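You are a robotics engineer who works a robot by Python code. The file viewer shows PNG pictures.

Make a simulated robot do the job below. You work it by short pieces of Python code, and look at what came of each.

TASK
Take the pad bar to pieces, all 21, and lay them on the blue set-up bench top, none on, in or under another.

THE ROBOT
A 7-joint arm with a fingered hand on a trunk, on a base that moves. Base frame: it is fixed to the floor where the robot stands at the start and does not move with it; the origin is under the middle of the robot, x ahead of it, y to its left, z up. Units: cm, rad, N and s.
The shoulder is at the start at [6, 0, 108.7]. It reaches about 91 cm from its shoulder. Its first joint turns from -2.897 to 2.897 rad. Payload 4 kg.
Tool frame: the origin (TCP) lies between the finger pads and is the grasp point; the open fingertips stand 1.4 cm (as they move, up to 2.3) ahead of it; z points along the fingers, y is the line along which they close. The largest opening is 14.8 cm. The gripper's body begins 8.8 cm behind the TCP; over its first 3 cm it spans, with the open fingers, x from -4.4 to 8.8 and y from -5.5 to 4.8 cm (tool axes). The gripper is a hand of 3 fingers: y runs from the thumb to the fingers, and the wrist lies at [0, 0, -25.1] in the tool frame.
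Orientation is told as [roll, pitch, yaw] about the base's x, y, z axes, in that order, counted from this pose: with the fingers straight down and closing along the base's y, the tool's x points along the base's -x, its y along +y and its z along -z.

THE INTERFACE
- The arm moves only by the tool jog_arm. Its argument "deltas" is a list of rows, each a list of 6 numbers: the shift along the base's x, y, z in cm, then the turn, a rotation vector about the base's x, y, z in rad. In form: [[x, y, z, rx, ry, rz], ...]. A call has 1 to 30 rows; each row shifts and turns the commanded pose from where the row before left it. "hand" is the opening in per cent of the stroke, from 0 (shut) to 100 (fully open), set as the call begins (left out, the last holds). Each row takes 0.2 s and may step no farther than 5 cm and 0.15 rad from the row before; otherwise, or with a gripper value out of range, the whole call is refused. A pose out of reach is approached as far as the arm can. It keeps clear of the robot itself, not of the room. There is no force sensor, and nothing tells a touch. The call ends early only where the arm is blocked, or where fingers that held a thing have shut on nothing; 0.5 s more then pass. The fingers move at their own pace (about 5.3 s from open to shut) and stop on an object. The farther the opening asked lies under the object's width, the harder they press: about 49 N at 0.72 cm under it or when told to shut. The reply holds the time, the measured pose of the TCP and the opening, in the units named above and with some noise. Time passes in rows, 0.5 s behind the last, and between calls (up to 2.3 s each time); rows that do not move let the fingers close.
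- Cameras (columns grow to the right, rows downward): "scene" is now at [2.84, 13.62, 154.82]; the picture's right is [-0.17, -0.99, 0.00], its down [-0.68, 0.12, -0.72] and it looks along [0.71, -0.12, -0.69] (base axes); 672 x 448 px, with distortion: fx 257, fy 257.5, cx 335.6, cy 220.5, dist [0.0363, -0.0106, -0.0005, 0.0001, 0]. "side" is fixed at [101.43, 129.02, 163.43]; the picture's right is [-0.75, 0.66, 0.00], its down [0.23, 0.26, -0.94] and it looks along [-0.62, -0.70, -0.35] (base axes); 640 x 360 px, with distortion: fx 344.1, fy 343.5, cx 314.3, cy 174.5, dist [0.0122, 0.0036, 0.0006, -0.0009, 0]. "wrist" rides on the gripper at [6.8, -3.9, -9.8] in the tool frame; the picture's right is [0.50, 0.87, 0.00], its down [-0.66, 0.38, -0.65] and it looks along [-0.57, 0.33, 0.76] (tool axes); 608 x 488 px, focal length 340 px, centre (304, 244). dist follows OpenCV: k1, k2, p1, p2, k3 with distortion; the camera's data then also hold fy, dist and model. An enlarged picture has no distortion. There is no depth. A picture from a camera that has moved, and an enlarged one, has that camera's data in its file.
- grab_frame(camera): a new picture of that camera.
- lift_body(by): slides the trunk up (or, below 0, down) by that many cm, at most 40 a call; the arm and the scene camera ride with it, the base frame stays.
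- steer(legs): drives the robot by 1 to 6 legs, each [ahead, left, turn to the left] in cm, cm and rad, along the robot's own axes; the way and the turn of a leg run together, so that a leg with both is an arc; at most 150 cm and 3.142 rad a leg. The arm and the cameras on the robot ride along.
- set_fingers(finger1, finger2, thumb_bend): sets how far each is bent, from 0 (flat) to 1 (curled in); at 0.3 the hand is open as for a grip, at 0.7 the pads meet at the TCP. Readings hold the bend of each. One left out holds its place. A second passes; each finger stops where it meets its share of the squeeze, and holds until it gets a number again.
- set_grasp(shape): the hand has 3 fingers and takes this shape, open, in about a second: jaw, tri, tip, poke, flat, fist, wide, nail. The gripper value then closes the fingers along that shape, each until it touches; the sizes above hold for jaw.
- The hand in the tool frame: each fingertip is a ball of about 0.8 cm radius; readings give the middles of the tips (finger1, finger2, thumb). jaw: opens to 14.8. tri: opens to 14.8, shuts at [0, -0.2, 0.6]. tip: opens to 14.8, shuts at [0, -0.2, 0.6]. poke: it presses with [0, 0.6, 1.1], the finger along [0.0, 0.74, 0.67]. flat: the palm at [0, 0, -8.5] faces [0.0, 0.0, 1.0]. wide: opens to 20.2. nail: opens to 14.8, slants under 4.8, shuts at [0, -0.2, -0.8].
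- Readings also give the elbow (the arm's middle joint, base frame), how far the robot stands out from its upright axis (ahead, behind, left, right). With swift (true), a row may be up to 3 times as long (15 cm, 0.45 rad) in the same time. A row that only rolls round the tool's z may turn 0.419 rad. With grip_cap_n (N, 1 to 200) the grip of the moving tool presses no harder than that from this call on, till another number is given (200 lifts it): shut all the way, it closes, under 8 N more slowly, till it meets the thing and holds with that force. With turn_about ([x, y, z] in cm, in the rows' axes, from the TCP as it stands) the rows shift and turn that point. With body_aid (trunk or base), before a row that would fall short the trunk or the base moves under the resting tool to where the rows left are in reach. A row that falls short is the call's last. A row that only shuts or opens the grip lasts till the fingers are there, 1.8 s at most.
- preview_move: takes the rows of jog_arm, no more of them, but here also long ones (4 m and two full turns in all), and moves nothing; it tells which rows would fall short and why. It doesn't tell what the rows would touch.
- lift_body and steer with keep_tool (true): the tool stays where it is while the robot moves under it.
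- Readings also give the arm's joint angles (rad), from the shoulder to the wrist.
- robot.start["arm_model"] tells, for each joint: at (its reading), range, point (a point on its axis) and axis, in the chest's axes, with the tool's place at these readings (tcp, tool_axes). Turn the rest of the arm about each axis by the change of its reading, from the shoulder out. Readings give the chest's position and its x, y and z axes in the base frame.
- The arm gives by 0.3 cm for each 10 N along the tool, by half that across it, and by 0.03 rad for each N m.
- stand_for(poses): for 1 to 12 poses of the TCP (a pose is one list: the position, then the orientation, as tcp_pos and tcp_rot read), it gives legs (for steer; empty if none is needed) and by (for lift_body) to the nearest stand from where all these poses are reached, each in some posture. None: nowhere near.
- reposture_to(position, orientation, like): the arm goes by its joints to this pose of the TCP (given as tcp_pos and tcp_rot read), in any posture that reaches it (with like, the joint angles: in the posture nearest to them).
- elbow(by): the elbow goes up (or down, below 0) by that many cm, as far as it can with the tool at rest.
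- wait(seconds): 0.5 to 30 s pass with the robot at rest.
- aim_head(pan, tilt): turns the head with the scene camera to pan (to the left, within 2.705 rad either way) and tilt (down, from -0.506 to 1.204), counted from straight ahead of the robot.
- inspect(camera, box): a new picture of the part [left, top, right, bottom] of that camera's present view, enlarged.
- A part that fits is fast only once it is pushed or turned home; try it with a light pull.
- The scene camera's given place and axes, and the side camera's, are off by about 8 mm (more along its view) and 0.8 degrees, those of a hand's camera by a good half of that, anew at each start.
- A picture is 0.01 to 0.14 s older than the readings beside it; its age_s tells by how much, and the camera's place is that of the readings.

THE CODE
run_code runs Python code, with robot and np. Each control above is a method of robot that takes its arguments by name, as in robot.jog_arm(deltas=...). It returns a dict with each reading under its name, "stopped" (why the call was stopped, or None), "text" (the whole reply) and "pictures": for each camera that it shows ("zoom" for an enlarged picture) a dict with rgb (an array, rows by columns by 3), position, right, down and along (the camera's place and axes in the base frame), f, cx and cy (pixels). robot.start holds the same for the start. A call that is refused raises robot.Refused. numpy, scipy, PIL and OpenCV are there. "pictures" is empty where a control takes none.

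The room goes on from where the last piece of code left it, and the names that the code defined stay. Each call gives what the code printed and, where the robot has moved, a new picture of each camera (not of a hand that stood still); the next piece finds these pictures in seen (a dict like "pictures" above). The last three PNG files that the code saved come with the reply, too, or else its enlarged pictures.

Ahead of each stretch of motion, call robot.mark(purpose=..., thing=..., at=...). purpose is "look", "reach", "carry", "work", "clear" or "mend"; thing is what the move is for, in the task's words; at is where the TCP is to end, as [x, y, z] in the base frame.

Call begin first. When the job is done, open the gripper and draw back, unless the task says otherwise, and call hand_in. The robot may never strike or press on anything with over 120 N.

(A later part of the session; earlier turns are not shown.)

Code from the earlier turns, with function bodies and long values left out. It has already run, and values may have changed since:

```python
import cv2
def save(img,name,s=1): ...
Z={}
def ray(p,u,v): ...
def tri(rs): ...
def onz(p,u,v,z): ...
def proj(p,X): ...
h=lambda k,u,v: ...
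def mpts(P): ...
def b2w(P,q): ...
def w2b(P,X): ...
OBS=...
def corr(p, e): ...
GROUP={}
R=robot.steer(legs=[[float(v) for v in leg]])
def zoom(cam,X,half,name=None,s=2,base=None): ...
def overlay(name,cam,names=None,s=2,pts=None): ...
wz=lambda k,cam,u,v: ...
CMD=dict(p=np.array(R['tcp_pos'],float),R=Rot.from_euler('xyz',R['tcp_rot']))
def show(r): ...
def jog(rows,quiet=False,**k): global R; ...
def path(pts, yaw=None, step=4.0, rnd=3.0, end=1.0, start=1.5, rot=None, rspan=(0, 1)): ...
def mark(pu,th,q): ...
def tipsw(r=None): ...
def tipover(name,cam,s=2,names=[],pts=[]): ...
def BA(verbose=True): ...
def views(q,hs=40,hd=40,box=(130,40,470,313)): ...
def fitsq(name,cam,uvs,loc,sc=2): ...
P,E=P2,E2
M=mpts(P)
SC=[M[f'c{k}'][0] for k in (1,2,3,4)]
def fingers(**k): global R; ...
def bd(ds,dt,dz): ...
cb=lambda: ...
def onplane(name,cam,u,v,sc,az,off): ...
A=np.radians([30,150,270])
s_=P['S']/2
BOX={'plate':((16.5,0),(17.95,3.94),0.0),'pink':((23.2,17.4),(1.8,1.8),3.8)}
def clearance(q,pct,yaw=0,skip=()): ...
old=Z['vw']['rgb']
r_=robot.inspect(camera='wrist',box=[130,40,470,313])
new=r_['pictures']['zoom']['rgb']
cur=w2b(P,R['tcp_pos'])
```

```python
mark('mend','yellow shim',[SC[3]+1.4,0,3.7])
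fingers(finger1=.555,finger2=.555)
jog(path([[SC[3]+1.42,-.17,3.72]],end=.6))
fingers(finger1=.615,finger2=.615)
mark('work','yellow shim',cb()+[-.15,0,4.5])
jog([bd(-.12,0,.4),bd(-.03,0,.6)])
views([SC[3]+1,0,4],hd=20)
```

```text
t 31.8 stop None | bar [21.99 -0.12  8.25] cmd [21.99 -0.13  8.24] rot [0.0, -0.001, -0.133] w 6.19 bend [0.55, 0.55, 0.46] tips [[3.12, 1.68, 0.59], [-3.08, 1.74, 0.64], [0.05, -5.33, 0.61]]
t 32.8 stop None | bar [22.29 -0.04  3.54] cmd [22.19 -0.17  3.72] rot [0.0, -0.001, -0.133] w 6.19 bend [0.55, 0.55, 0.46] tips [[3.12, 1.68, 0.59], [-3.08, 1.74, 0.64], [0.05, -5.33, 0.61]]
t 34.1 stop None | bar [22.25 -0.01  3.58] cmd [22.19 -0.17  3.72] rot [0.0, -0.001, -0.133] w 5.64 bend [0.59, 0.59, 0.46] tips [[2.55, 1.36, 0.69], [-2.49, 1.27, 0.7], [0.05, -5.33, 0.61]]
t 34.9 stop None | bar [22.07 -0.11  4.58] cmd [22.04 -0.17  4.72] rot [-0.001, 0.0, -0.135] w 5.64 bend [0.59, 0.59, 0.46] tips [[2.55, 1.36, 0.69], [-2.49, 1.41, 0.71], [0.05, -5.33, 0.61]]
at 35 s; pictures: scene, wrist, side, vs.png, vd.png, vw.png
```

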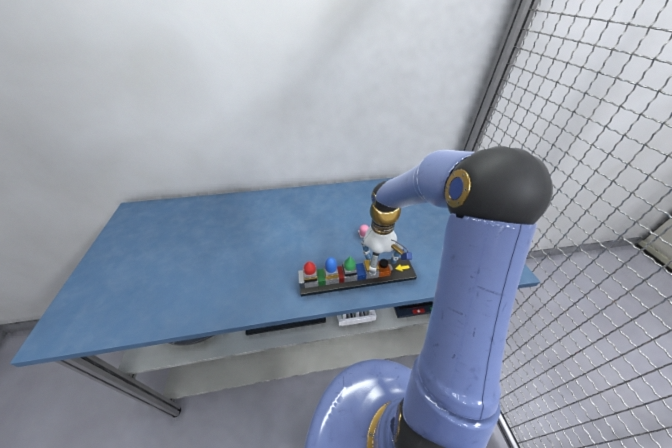

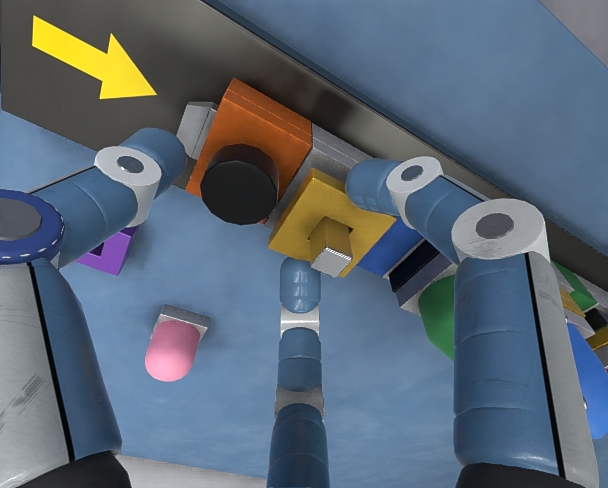

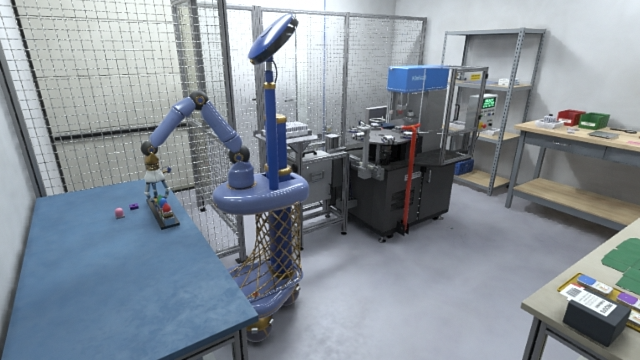

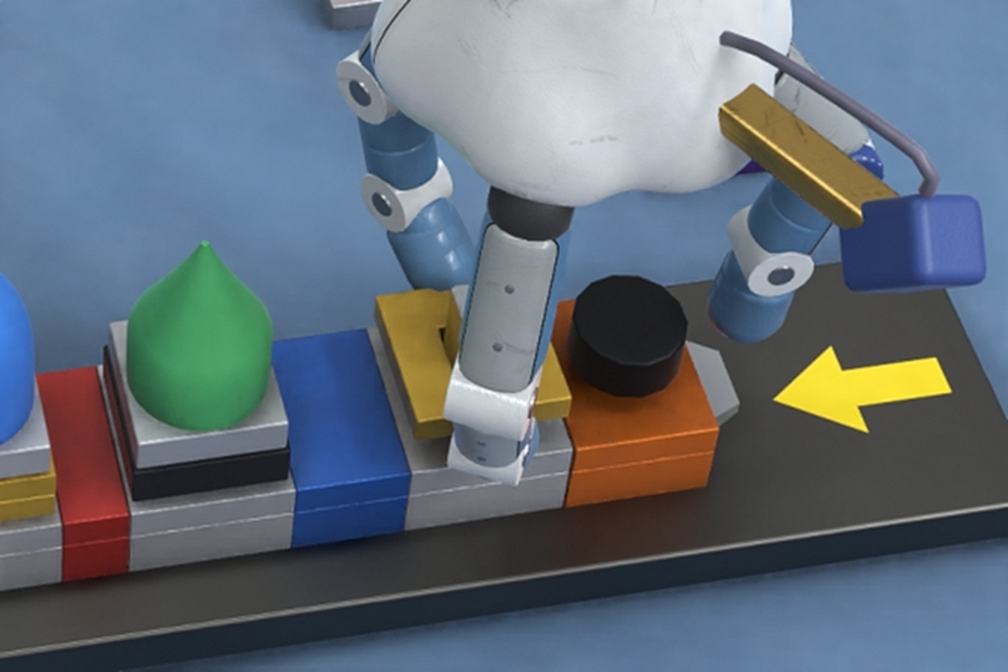

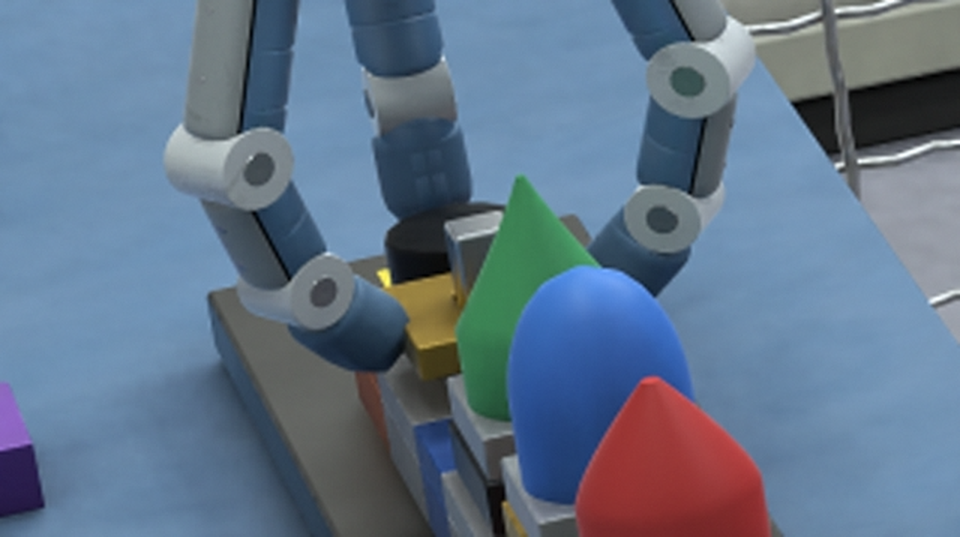

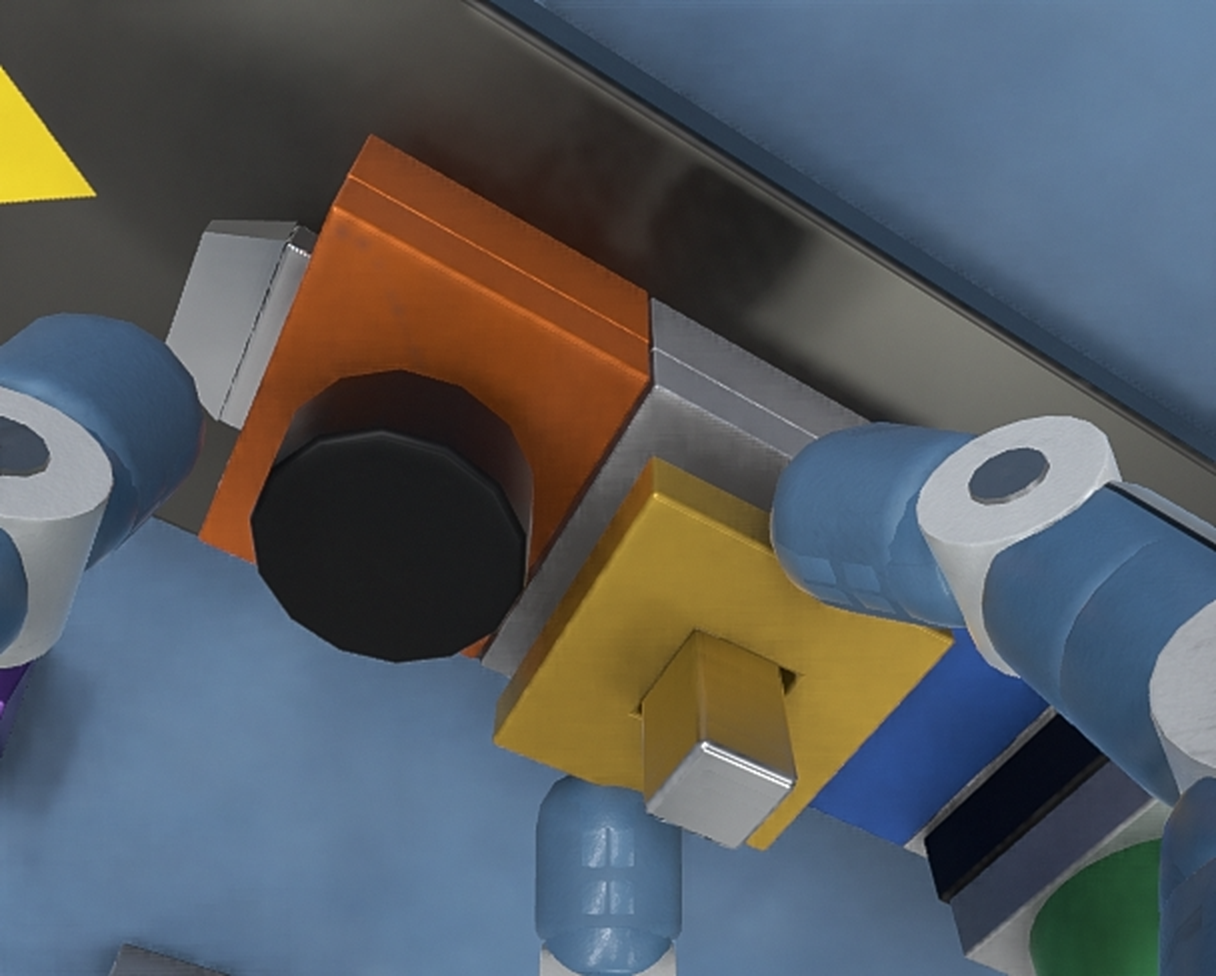

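```python
def wz_(): return robot.inspect(camera='wrist',box=[130,40,470,313])['pictures']['zoom']
def colorat(z,u,v,n=6): return z['rgb'][v-n:v+n,u-n:u+n].reshape(-1,3).mean(0).round()
jog([bd(.08,0,.9),bd(0,0,1.2),bd(0,0,1.4)])
z=wz_();col=colorat(z,290,340);print(col)
assert col[0]>col[2]+40
q=[24.2,10.0,0.02];print(clearance(q,40),clearance(q,60))
mark('carry','yellow shim',q)
jog(path([[q[0],q[1],8.4],q],rnd=4,end=.5))
Z['pre']=wz_()
mark('clear','yellow shim',[q[0],q[1],7])
fingers(finger1=.55,finger2=.55)
Z['post']=wz_()
BOX['y4']=((22.9,10.1),(1.9,1.9),-.8)
zoom('scene',b2w(P,[24,4,2]),40,'vs',s=1.5);zoom('side',b2w(P,[24,1,3]),20,'vd',s=1.5)
save(np.hstack([Z['pre']['rgb'],Z['post']['rgb']]),'cmp.png')
p=corr(Z['w6'],E['wrist'])
for zz in (2.4,2.6,2.8,3.0,4.3,4.4):
    C=proj(p,b2w(P,[[24.58+1.35*np.cos(t),1.35*np.sin(t),zz] for t in np.linspace(0,6.28,60)]))*2;print(zz,C.min(0),C.max(0))
```

```text
t 35.9 stop None | bar [22.23 -0.15  8.19] cmd [22.12 -0.17  8.22] rot [0.0, 0.0, -0.135] w 5.64 bend [0.59, 0.59, 0.46] tips [[2.55, 1.36, 0.69], [-2.49, 1.41, 0.71], [0.05, -5.33, 0.61]]
[170. 138.  53.]
{'plate': 1.25, 'pink': -0.27, 'purple': -0.95} {'plate': 0.41, 'pink': -0.55, 'purple': -0.95}
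t 37.7 stop None | bar [24.24 10.09  0.87] cmd [24.2  10.    0.02] rot [-0.035, -0.003, -0.136] w 5.53 bend [0.59, 0.59, 0.45] tips [[2.53, 1.2, 0.7], [-2.4, 1.47, 0.73], [0.03, -5.24, 0.44]]
t 38.6 stop None | bar [24.18 10.06  0.65] cmd [24.2  10.    0.02] rot [-0.038, -0.005, -0.137] w 6.05 bend [0.55, 0.55, 0.45] tips [[3.09, 1.57, 0.76], [-2.91, 1.81, 0.63], [0.08, -5.33, 0.4]]
2.4 [313.78 348.04] [554.94 563.79]
2.6 [310.34 356.12] [554.22 573.13]
2.8 [306.81 364.4 ] [553.49 582.67]
3.0 [303.2  372.89] [552.74 592.42]
4.3 [277.55 433.5 ] [547.4  661.19]
4.4 [275.4  438.59] [546.95 666.91]
at 39 s; pictures: scene, wrist, side, vs.png, vd.png, cmp.png
```

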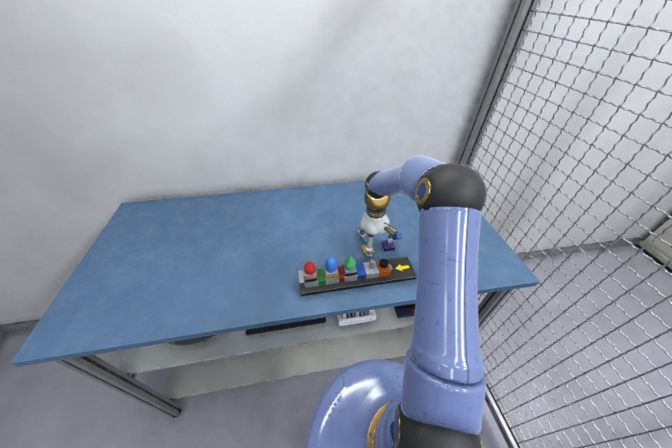

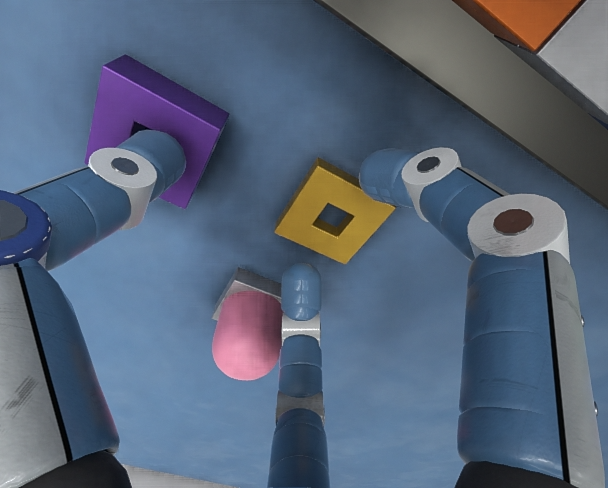

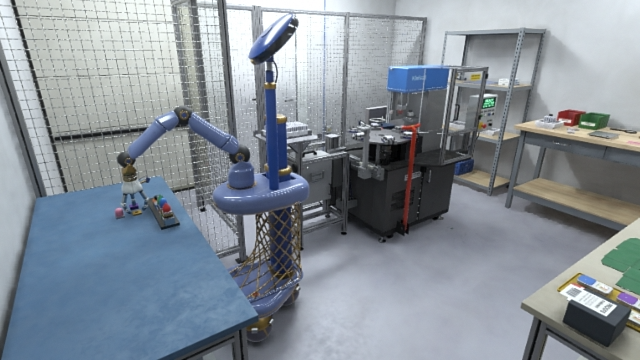

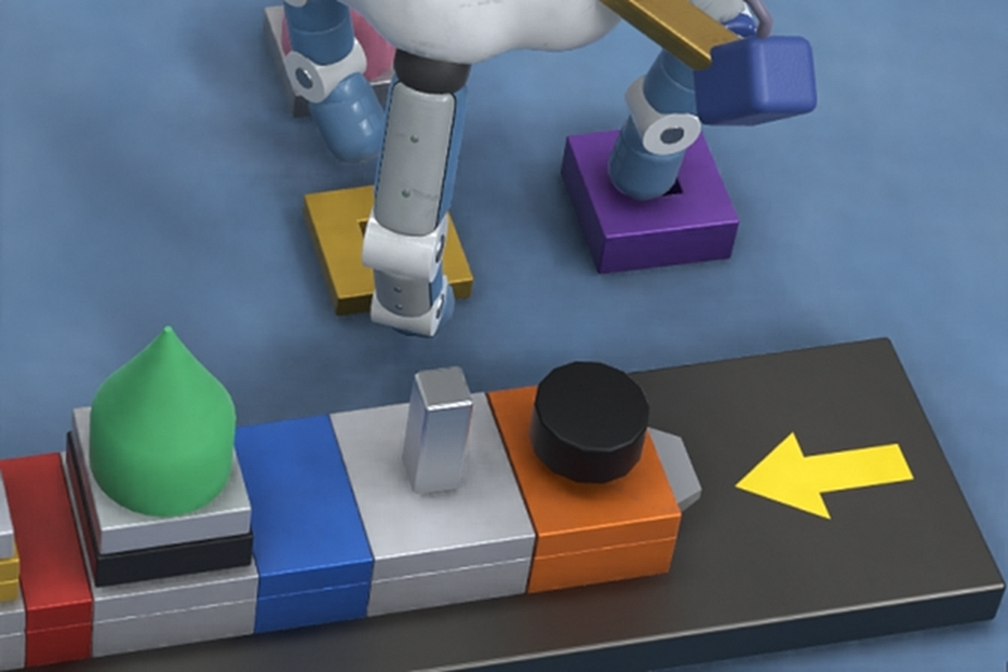

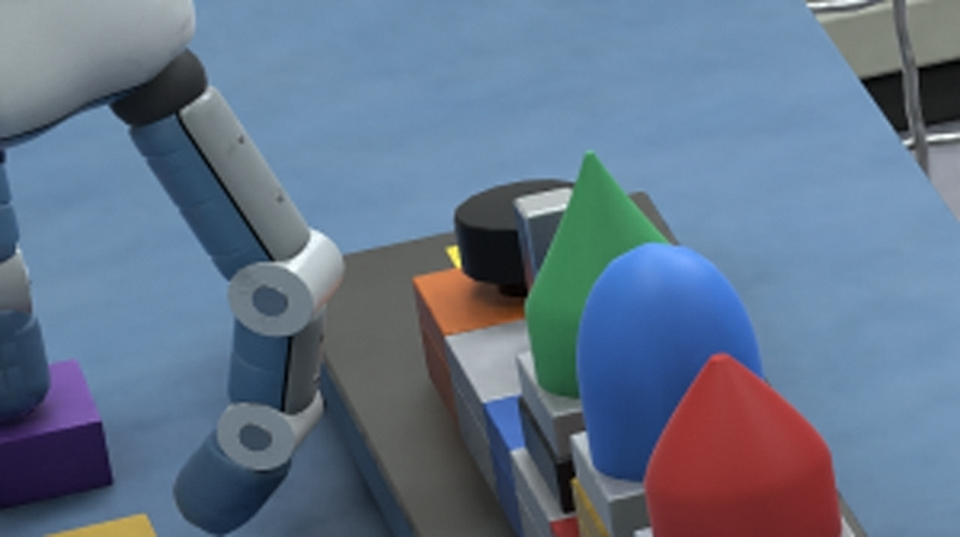

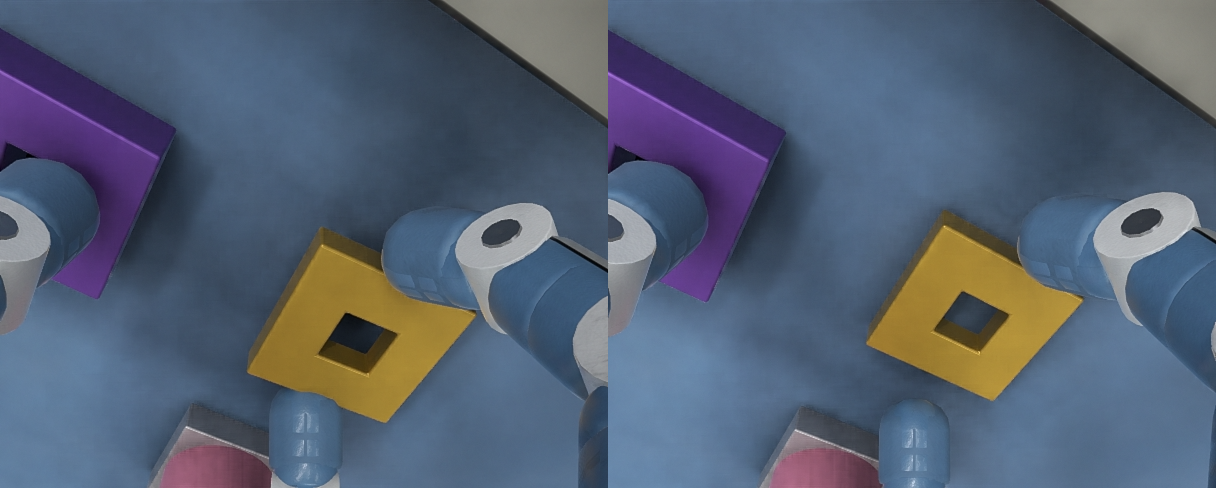

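```python
BOX.update({'blocks':((13.2,0),(13.2,2.17),2.4),'stop':((-.73,0),(.73,2.17),3.0),'rail':((13.8,0),(13.8,1.25),1.55),'knob':((24.58,0),(1.2,1.2),4.3),
 'post4':((SC[3],0),(.58,.58),5.8),'st3':((SC[2],0),(1.86,1.86),4.6),'st2':((SC[1],0),(1.86,1.86),5.0),'st1':((SC[0],0),(1.86,1.86),5.4),
 'pad3':((SC[2],0),(1.5,1.5),9.4),'pad2':((SC[1],0),(1.5,1.5),9.4),'pad1':((SC[0],0),(1.5,1.5),9.4)})
def clearance(q,rs,yaw=0,skip=()):
    rs=np.broadcast_to(rs,3);pts=[]
    for a,r in zip(A,rs):
        ch=np.array([(r,.6),(4.3+(r-2.7)*.6,max(-1.8,-1.0-(r-2.7)*.27)),(5.6+(r-2.7)*.28,-4.6),(3.6,-9.3)])
        u=np.array([-np.sin(a),-np.cos(a)]);c,s=np.cos(yaw),np.sin(yaw);u=np.array([c*u[0]-s*u[1],s*u[0]+c*u[1]])
        for i in range(3):
            for t in np.linspace(0,1,6):
                rr,z=ch[i]*(1-t)+ch[i+1]*t;pts.append([q[0]+rr*u[0],q[1]+rr*u[1],q[2]-z])
    pts=np.array(pts);out={}
    for k,(c,hf,top) in BOX.items():
        if k in skip: continue
        d=np.c_[np.maximum(abs(pts[:,:2]-c)-hf,0),np.maximum(pts[:,2]-top,0)]
        v=np.linalg.norm(d,axis=1).min()-.92
        if v<1.5: out[k]=round(float(v),2)
    return out
def cyaw(): return (CMD['R'].as_euler('xyz')[2]-P['yaw']+4.6)%(2*np.pi)-4.6
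def check(rows,rs,skip=(),lim=.3,held=None):
    # held: (ds, half s, half t, depth under the TCP) of a carried piece
    p=CMD['p'].copy();y=cyaw();out={}
    for r in np.array(rows):
        for j in range(4):
            p=p+r[:3]/4;y+=r[5]/4;q=w2b(P,p)
            for rr in (rs if isinstance(rs,list) else [rs]):
                for k,v in clearance(q,rr,y,skip).items(): out[k]=min(out.get(k,9),v)
            if held:
                for k,(c,hf,top) in BOX.items():
                    if k in skip: continue
                    v=max(abs(q[0]+held[0]-c[0])-hf[0]-held[1],abs(q[1]-c[1])-hf[1]-held[2],q[2]-held[3]-top)
                    if v<1.5: out['held/'+k]=round(float(min(out.get('held/'+k,9),v)),2)
    print('  clear',out)
    assert all(v>=lim for v in out.values()),'too close'
    return rows
KN=[24.58,0.0]
print([(d,clearance([24.58,0,4.2],(6.5,2.05,2.05),np.radians(d),('knob',))) for d in (-145,-140,-60,20,25)])
mark('clear','yellow shim',[24.2,9.6,6.5])
jog([bd(0,-.1,.9),bd(0,-.2,1.4),bd(0,-.1,2),bd(0,0,2.2)])
g=[KN[0],KN[1]-.1,4.3]
mark('reach','thumb screw',g)
rows=path([[24.4,7,9.5],[g[0],g[1],9.5],[g[0],g[1],8.2]],yaw=np.radians(-142),rnd=2.5,rspan=(0,1))
print(len(rows));jog(check(rows,[3.5,5,6.5]),hand=77)
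views([KN[0],0,5],box=(70,0,540,377))
```

```text
[(-145, {'blocks': 0.28, 'rail': 1.13, 'post4': 0.47}), (-140, {'blocks': 0.28, 'rail': 1.13, 'post4': 0.71}), (-60, {'blocks': 0.28, 'rail': 1.13, 'post4': 1.19, 'st3': 1.35}), (20, {'blocks': 0.28, 'rail': 1.13, 'post4': 0.71}), (25, {'blocks': 0.28, 'rail': 1.13, 'post4': 0.47})]
t 39.9 stop None | bar [24.19  9.71  6.49] cmd [24.2   9.6   6.52] rot [-0.002, -0.003, -0.134] w 6.19 bend [0.55, 0.55, 0.45] tips [[2.98, 1.68, 0.59], [-3.18, 1.84, 0.62], [0.08, -5.33, 0.4]]
18
  clear {'pink': 1.31}
t 43.8 stop None | bar [24.52  0.13  8.07] cmd [24.58 -0.1   8.2 ] rot [-0.003, -0.002, -2.608] w 11.4 bend [0.39, 0.39, 0.4] tips [[5.63, 3.33, 0.57], [-5.56, 3.17, 0.53], [0.09, -6.48, 0.53]]
at 44 s; pictures: scene, wrist, side, vs.png, vd.png, vw.png
```

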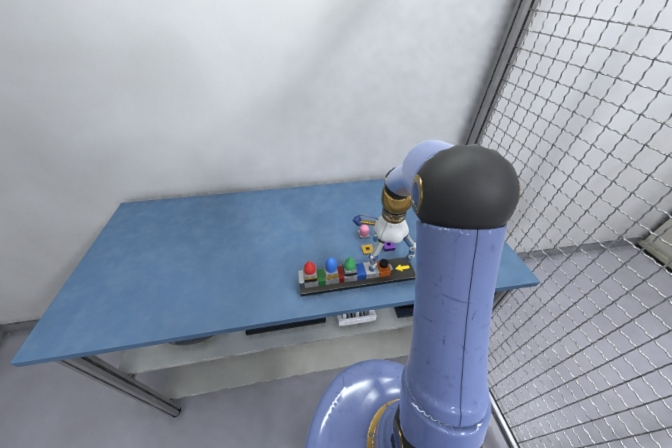

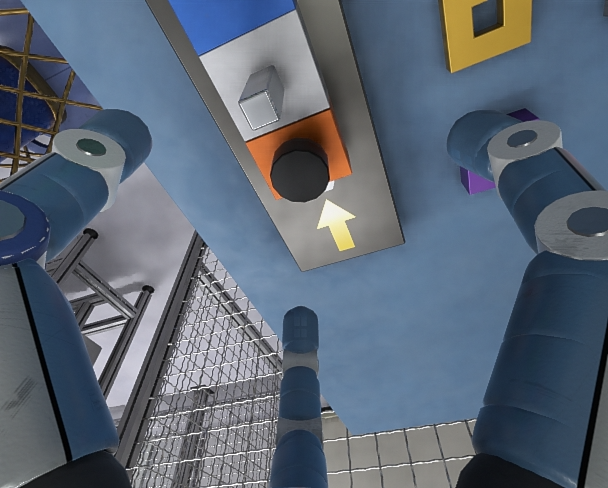

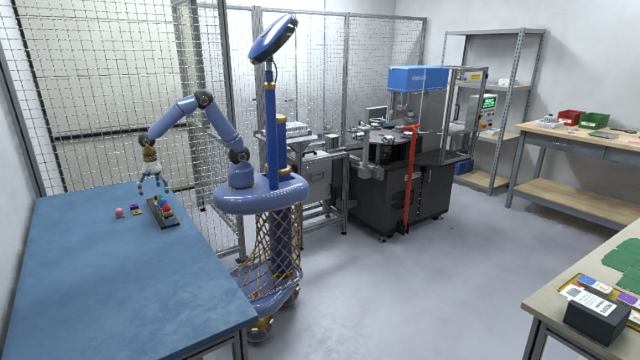

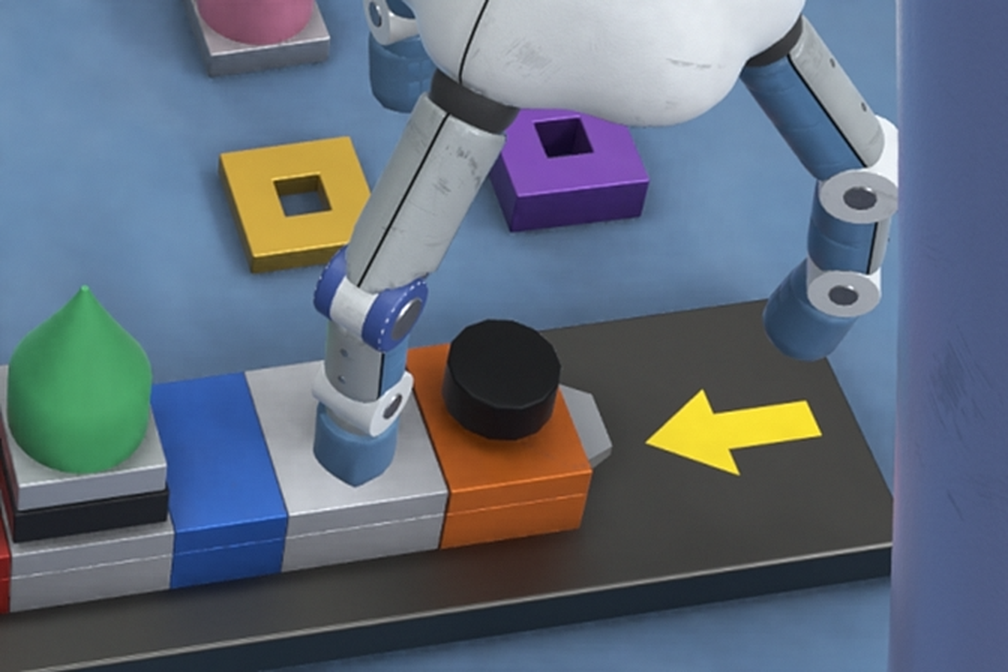

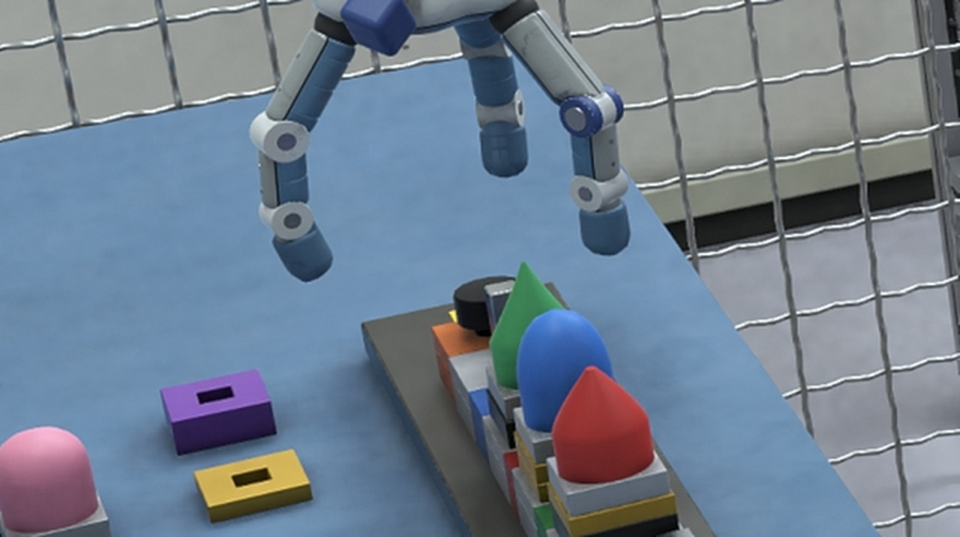

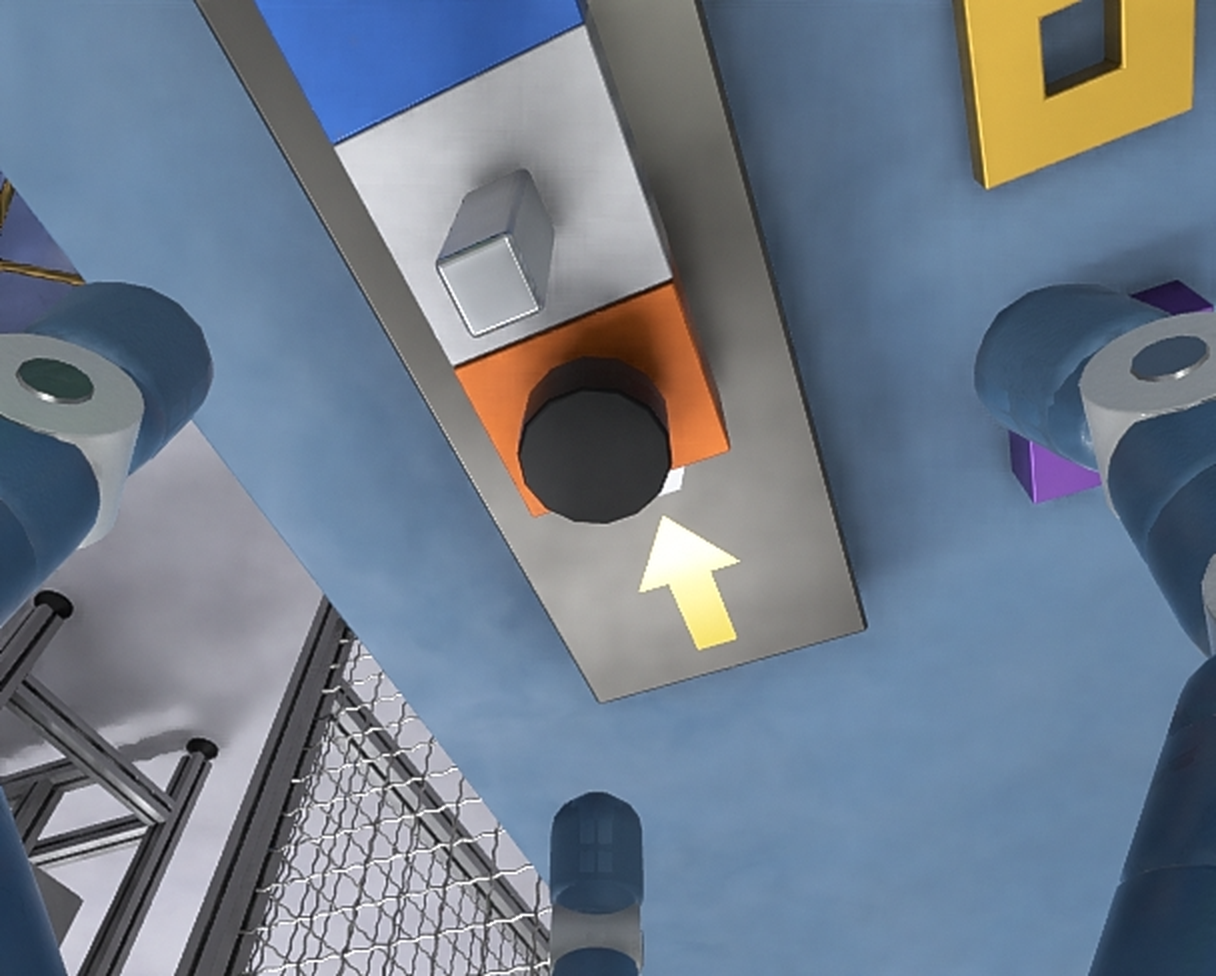

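```python
Z['w7']=Z['vw'];GROUP['w7']='g4'
ob=dict(e6FT=(334,146),e6BT=(585,25),e7FT=(454,369),e7BT=(672,281),e8BT=(727,450),e8FT=(536,518),plBR=(864,628),plFR=(602,702))
OBS['w7']=('wrist',2,ob)
print(fitsq('w7','wrist',list(ob.values()),[np.array(M[n])-[KN[0],0,0] for n in ob]))
P2,E2=BA()
print(w2b(P,b2w(P2,[(mpts(P2)['e7FB'][0]+mpts(P2)['e8FB'][0])/2,0,0])))
X,e=tri([ray(corr(Z['w7'],E2['wrist']),594/2,456/2),ray(corr(Z['w6'],E2['wrist']),412/2,545/2)]);print(w2b(P,X),e)
print(R['text'])
```

```text
(array([24.59, -0.24, -0.01,  0.  ]), np.float64(1.5119753918861694))
{'x0': (59.094, 0.03), 'y0': (-17.338, 0.03), 'z0': (87.895, 0.06), 'yaw': (-0.129, 0.0), 'Lc': (4.026, 0.01), 'W': (4.329, 0.01), 'H': (2.402, 0.01), 'g': (2.229, 0.01), 'r': (1.617, 0.01), 'b': (2.83, 0.01), 'cl': (3.579, 0.01), 'S': (3.721, 0.01), 'ty': (0.802, 0.01), 'tk': (1.205, 0.01), 'tp': (1.605, 0.01), 'B': (3.536, 0.01), 'tb': (0.979, 0.01), 'stL': (1.458, 0.02), 'stH': (3.0, 0.02), 'pW': (7.857, 0.03), 'p0': (-1.454, 0.01), 'p1': (34.393, 0.03), 'pT': (1.418, 0.03), 'hr': (4.042, 0.02), 'hg': (4.818, 0.02)}
scene [-0.3   0.65 -0.74] [ 1.08 -0.36  0.12]
side [ 0.04  0.5  -0.27] [ 0.21 -0.16 -0.18]
wrist [ 0.07  0.09 -0.17] [-0.32  0.2  -0.15]
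{'s1': 1.8, 's2': 1.7, 's0': 0.7, 'd1': 1.5, 'w1': 2.0, 'w2': 1.8, 'w3': 1.4, 'w4': 1.5, 's3': 1.1, 's4': 1.6, 'w5': 1.9, 'w6': 1.5, 'w7': 1.5}
{'w5': [[-0.23, 0.04], [0.01, -0.12], [-0.02, 0.03]], 's4': [[-0.02, -0.21], [0.01, 0.03], [-0.13, -0.06]], 'd2': [[-0.2, 0.03], [-0.01, -0.06], [0.02, 0.08]]}
[24.55 -0.09  0.06]
[24.57 -0.14  4.22] [0.03, 0.03]
clock: 43.8
tcp_pos: [56.15, -41.7, 95.91]
tcp_rot: [-0.003, -0.002, -2.608]
gripper_width: 11.4
shape: jaw
bend: [0.39, 0.39, 0.4]
fingertips: [[5.63, 3.33, 0.57], [-5.56, 3.17, 0.53], [0.09, -6.48, 0.53]]
joint angles: [0.086, 0.365, -0.126, 1.899, 0.059, 0.883, 0.663]
elbow: [30.57, -31.98, 138.73]
joints allow a turn about the tool's z of: [3.142, -4.538]
trunk travel left (down, up): [-52.2, 6.8]
robot x, y, heading: [9.61, -27.29, -0.132]
stands out: [56.0, 34.2, 32.5, 29.9]
chest position: [9.62, -27.5, 108.69]
chest axes: [[0.9913, -0.132, -0.0001], [0.132, 0.9913, -0.0001], [0.0001, 0.0001, 1.0]]
head pan, tilt: [-0.166, 0.768]
at 44 s; pictures: none, as the robot has not moved
```

```python
P,E=P2,E2;M=mpts(P);SC=[M[f'c{k}'][0] for k in (1,2,3,4)]
g=[24.63,-.23,4.38]
jog(check(path([g],end=.7),6.5),grip_cap_n=20)
fingers(finger2=.66,thumb_bend=.66)
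Z['pre']=wz_()
mark('work','thumb screw',g)
rows=[[0,0,0,0,0,a] for a in (.1,.2,.25,.25,.2)]
jog(check(rows,[(6.5,2.05,2.05)],skip=('knob',),lim=.25))
views([KN[0],0,4],hd=20,hs=30)
save(np.hstack([Z['pre']['rgb'],Z['vw']['rgb']]),'vw.png',1.3)
```

```text
clear {}
t 44.7 stop None | bar [24.68 -0.08  4.38] cmd [24.63 -0.23  4.38] rot [-0.004, -0.001, -2.604] w 11.4 bend [0.39, 0.39, 0.4] tips [[5.63, 3.33, 0.57], [-5.56, 3.17, 0.53], [0.09, -6.48, 0.53]]
t 46.0 stop None | bar [24.65 -0.27  4.36] cmd [24.63 -0.23  4.38] rot [-0.004, -0.001, -2.604] w 6.07 bend [0.39, 0.59, 0.65] tips [[5.63, 3.33, 0.57], [-2.27, 1.26, 0.83], [0.03, -1.76, 0.72]]
  clear {'blocks': 0.46, 'rail': 1.31, 'post4': 0.89}
t 47.4 stop None | bar [24.83 -0.31  4.16] cmd [24.63 -0.23  4.38] rot [-0.005, -0.001, -1.612] w 5.91 bend [0.39, 0.64, 0.65] tips [[5.63, 3.33, 0.57], [-1.6, 0.9, 0.74], [-0.04, -1.57, 0.5]]
at 47 s; pictures: scene, wrist, side, vs.png, vd.png, vw.png
```

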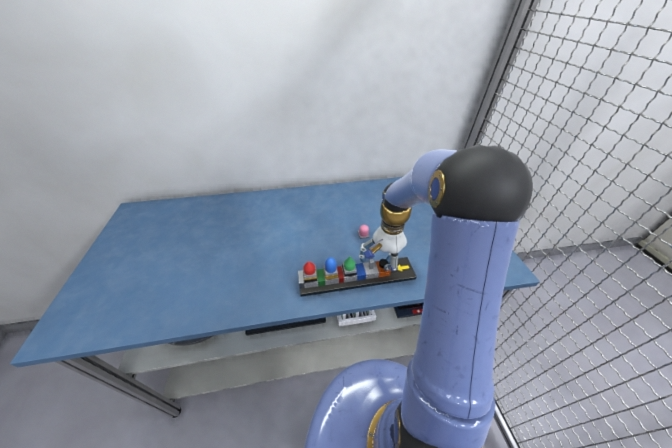

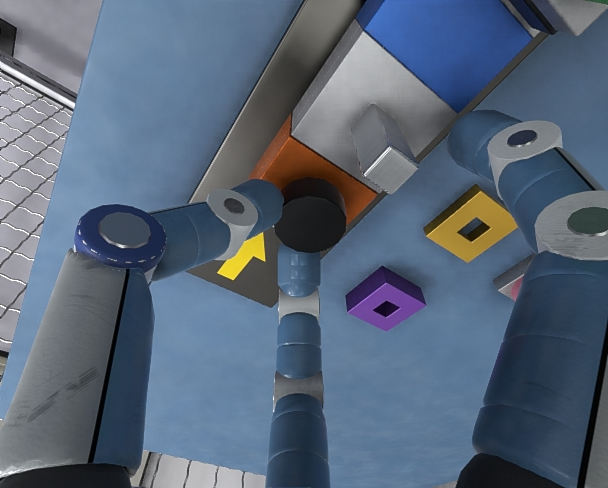

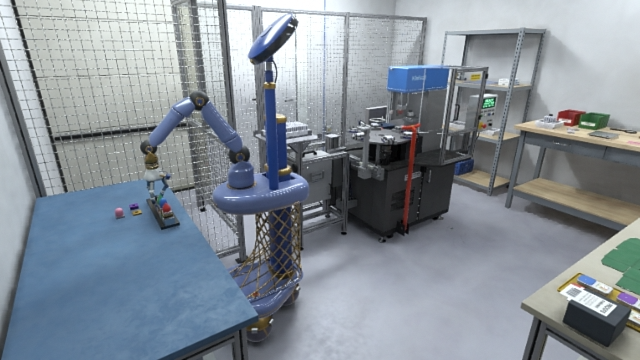

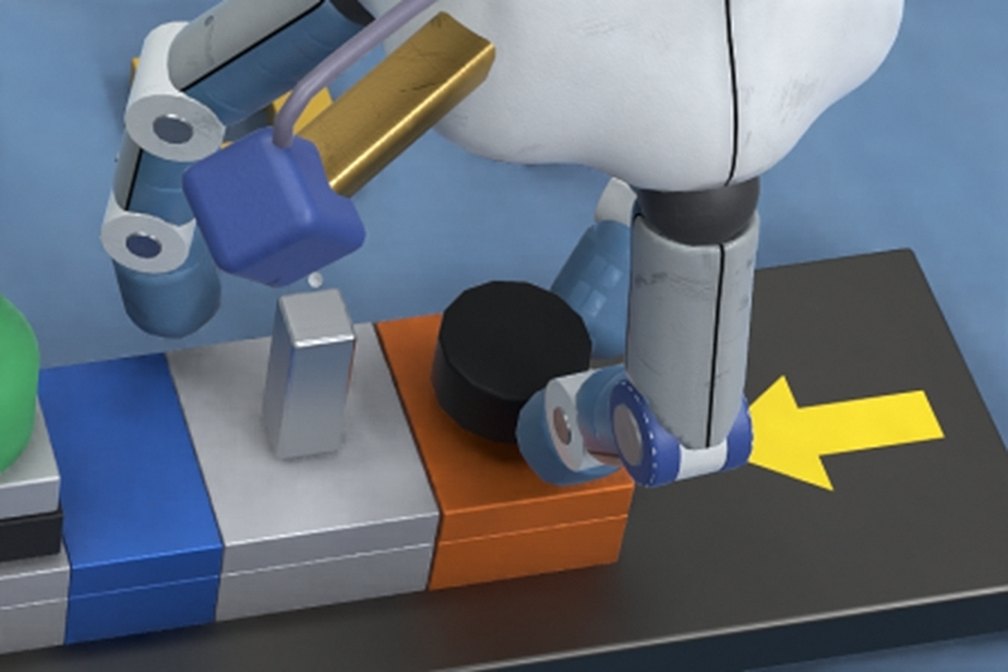

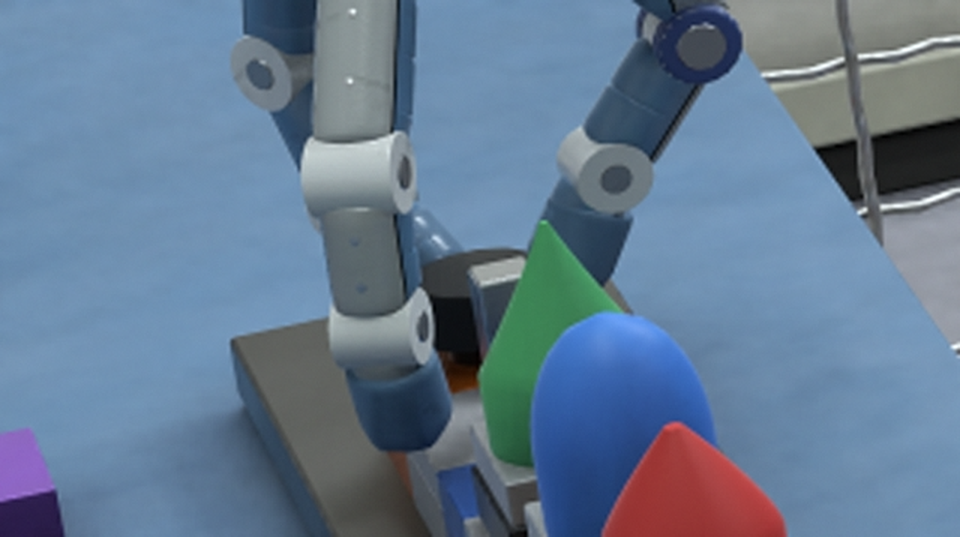

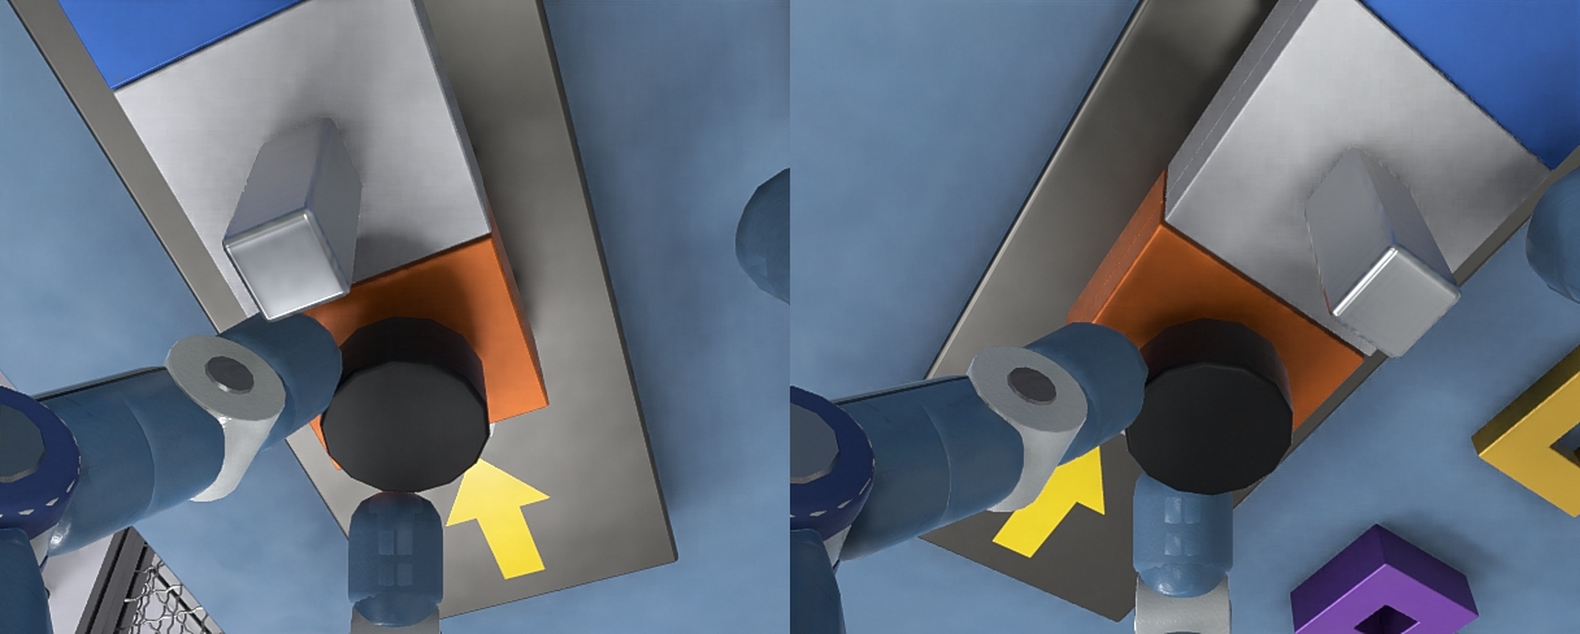

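```python
def rect(z,cam,c,half=2.2,n=400):
    p=corr(z,E[cam]);g=np.linspace(-half,half,n);S_,T_=np.meshgrid(g,-g)
    Q=np.stack([S_+c[0],T_+c[1],np.full_like(S_,c[2])],-1).reshape(-1,3)
    uv=proj(p,b2w(P,Q)).reshape(n,n,2).astype(np.float32)-.5
    im=cv2.remap(z['rgb'],uv[...,0],uv[...,1],cv2.INTER_CUBIC)
    im=(255*(im/255.)**.5).astype(np.uint8)
    for a in range(0,360,30):
        u=np.array([np.cos(np.radians(a)),np.sin(np.radians(a))])
        cv2.line(im,tuple((n/2+u*n/2/half*1.6).astype(int)),tuple((n/2+u*n/2/half*1.9).astype(int)),(255,255,0),1)
    return im
kc=[24.6,0,4.27]
def kw(): return robot.inspect(camera='wrist',box=[240,160,380,272])['pictures']['zoom']
def kd(): return robot.inspect(camera='side',box=[146,194,168,207])['pictures']['zoom']
KW=[kw()];KD=[kd()]
save(np.vstack([np.hstack([rect(Z['w6'],'wrist',kc),rect(Z['pre'],'wrist',kc),rect(KW[0],'wrist',kc)]),np.hstack([rect(Z['s3'],'scene',kc),rect(Z['s4'],'scene',kc),rect(Z['vs'],'scene',kc)])]),'cmp.png')
save(KD[0]['rgb'],'kd.png',1.5)
```

```text
at 47 s; pictures: cmp.png, kd.png
```

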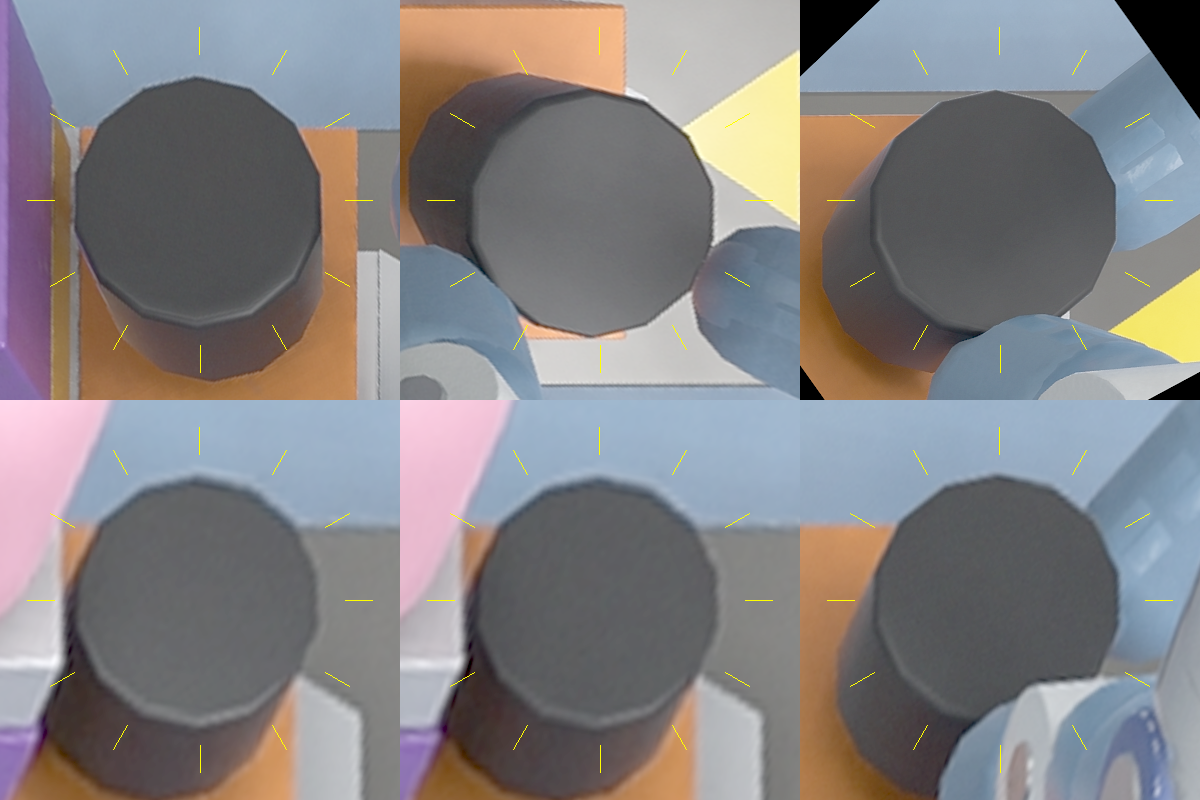

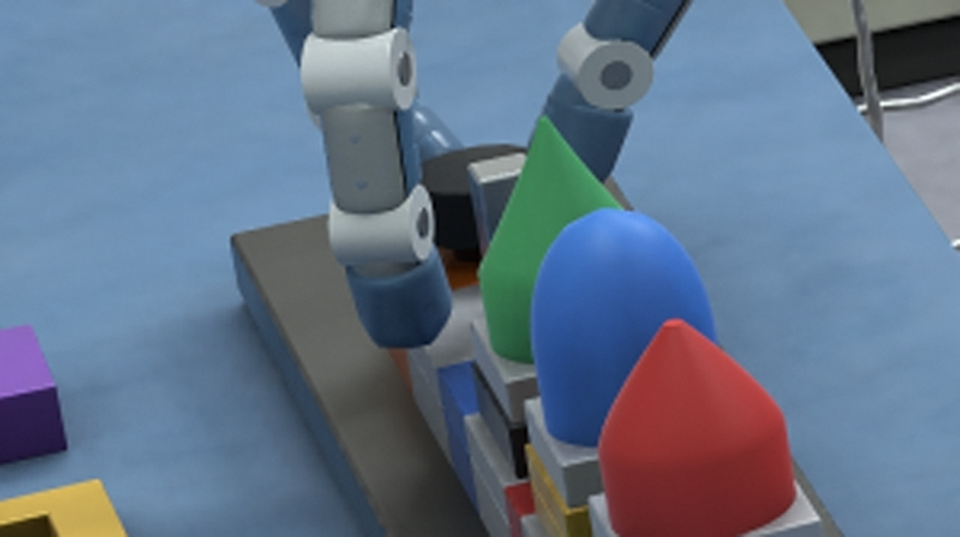

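```python
rows=[[0,0,0,0,0,a] for a in (.15,.2,.2,.12)]
jog(check(rows,[(6.5,2.05,2.05)],skip=('knob',),lim=.25))
KW.append(kw());KD.append(kd())
zoom('scene',b2w(P,[24.6,0,4]),30,'vs',s=1.5)
save(np.hstack([rect(KW[0],'wrist',kc),rect(KW[1],'wrist',kc),rect(Z['vs'],'scene',kc)]),'cmp.png')
save(KD[-1]['rgb'],'kd.png',1.5)
```

```text
clear {'blocks': 0.46, 'rail': 1.31, 'post4': 1.07, 'st3': 1.41}
t 48.5 stop None | bar [24.98 -0.1   4.3 ] cmd [24.63 -0.23  4.38] rot [0.0, -0.003, -0.94] w 5.89 bend [0.39, 0.64, 0.65] tips [[5.63, 3.33, 0.57], [-1.72, 0.81, 0.69], [-0.04, -1.57, 0.5]]
at 48 s; pictures: scene, wrist, side, vs.png, cmp.png, kd.png
```

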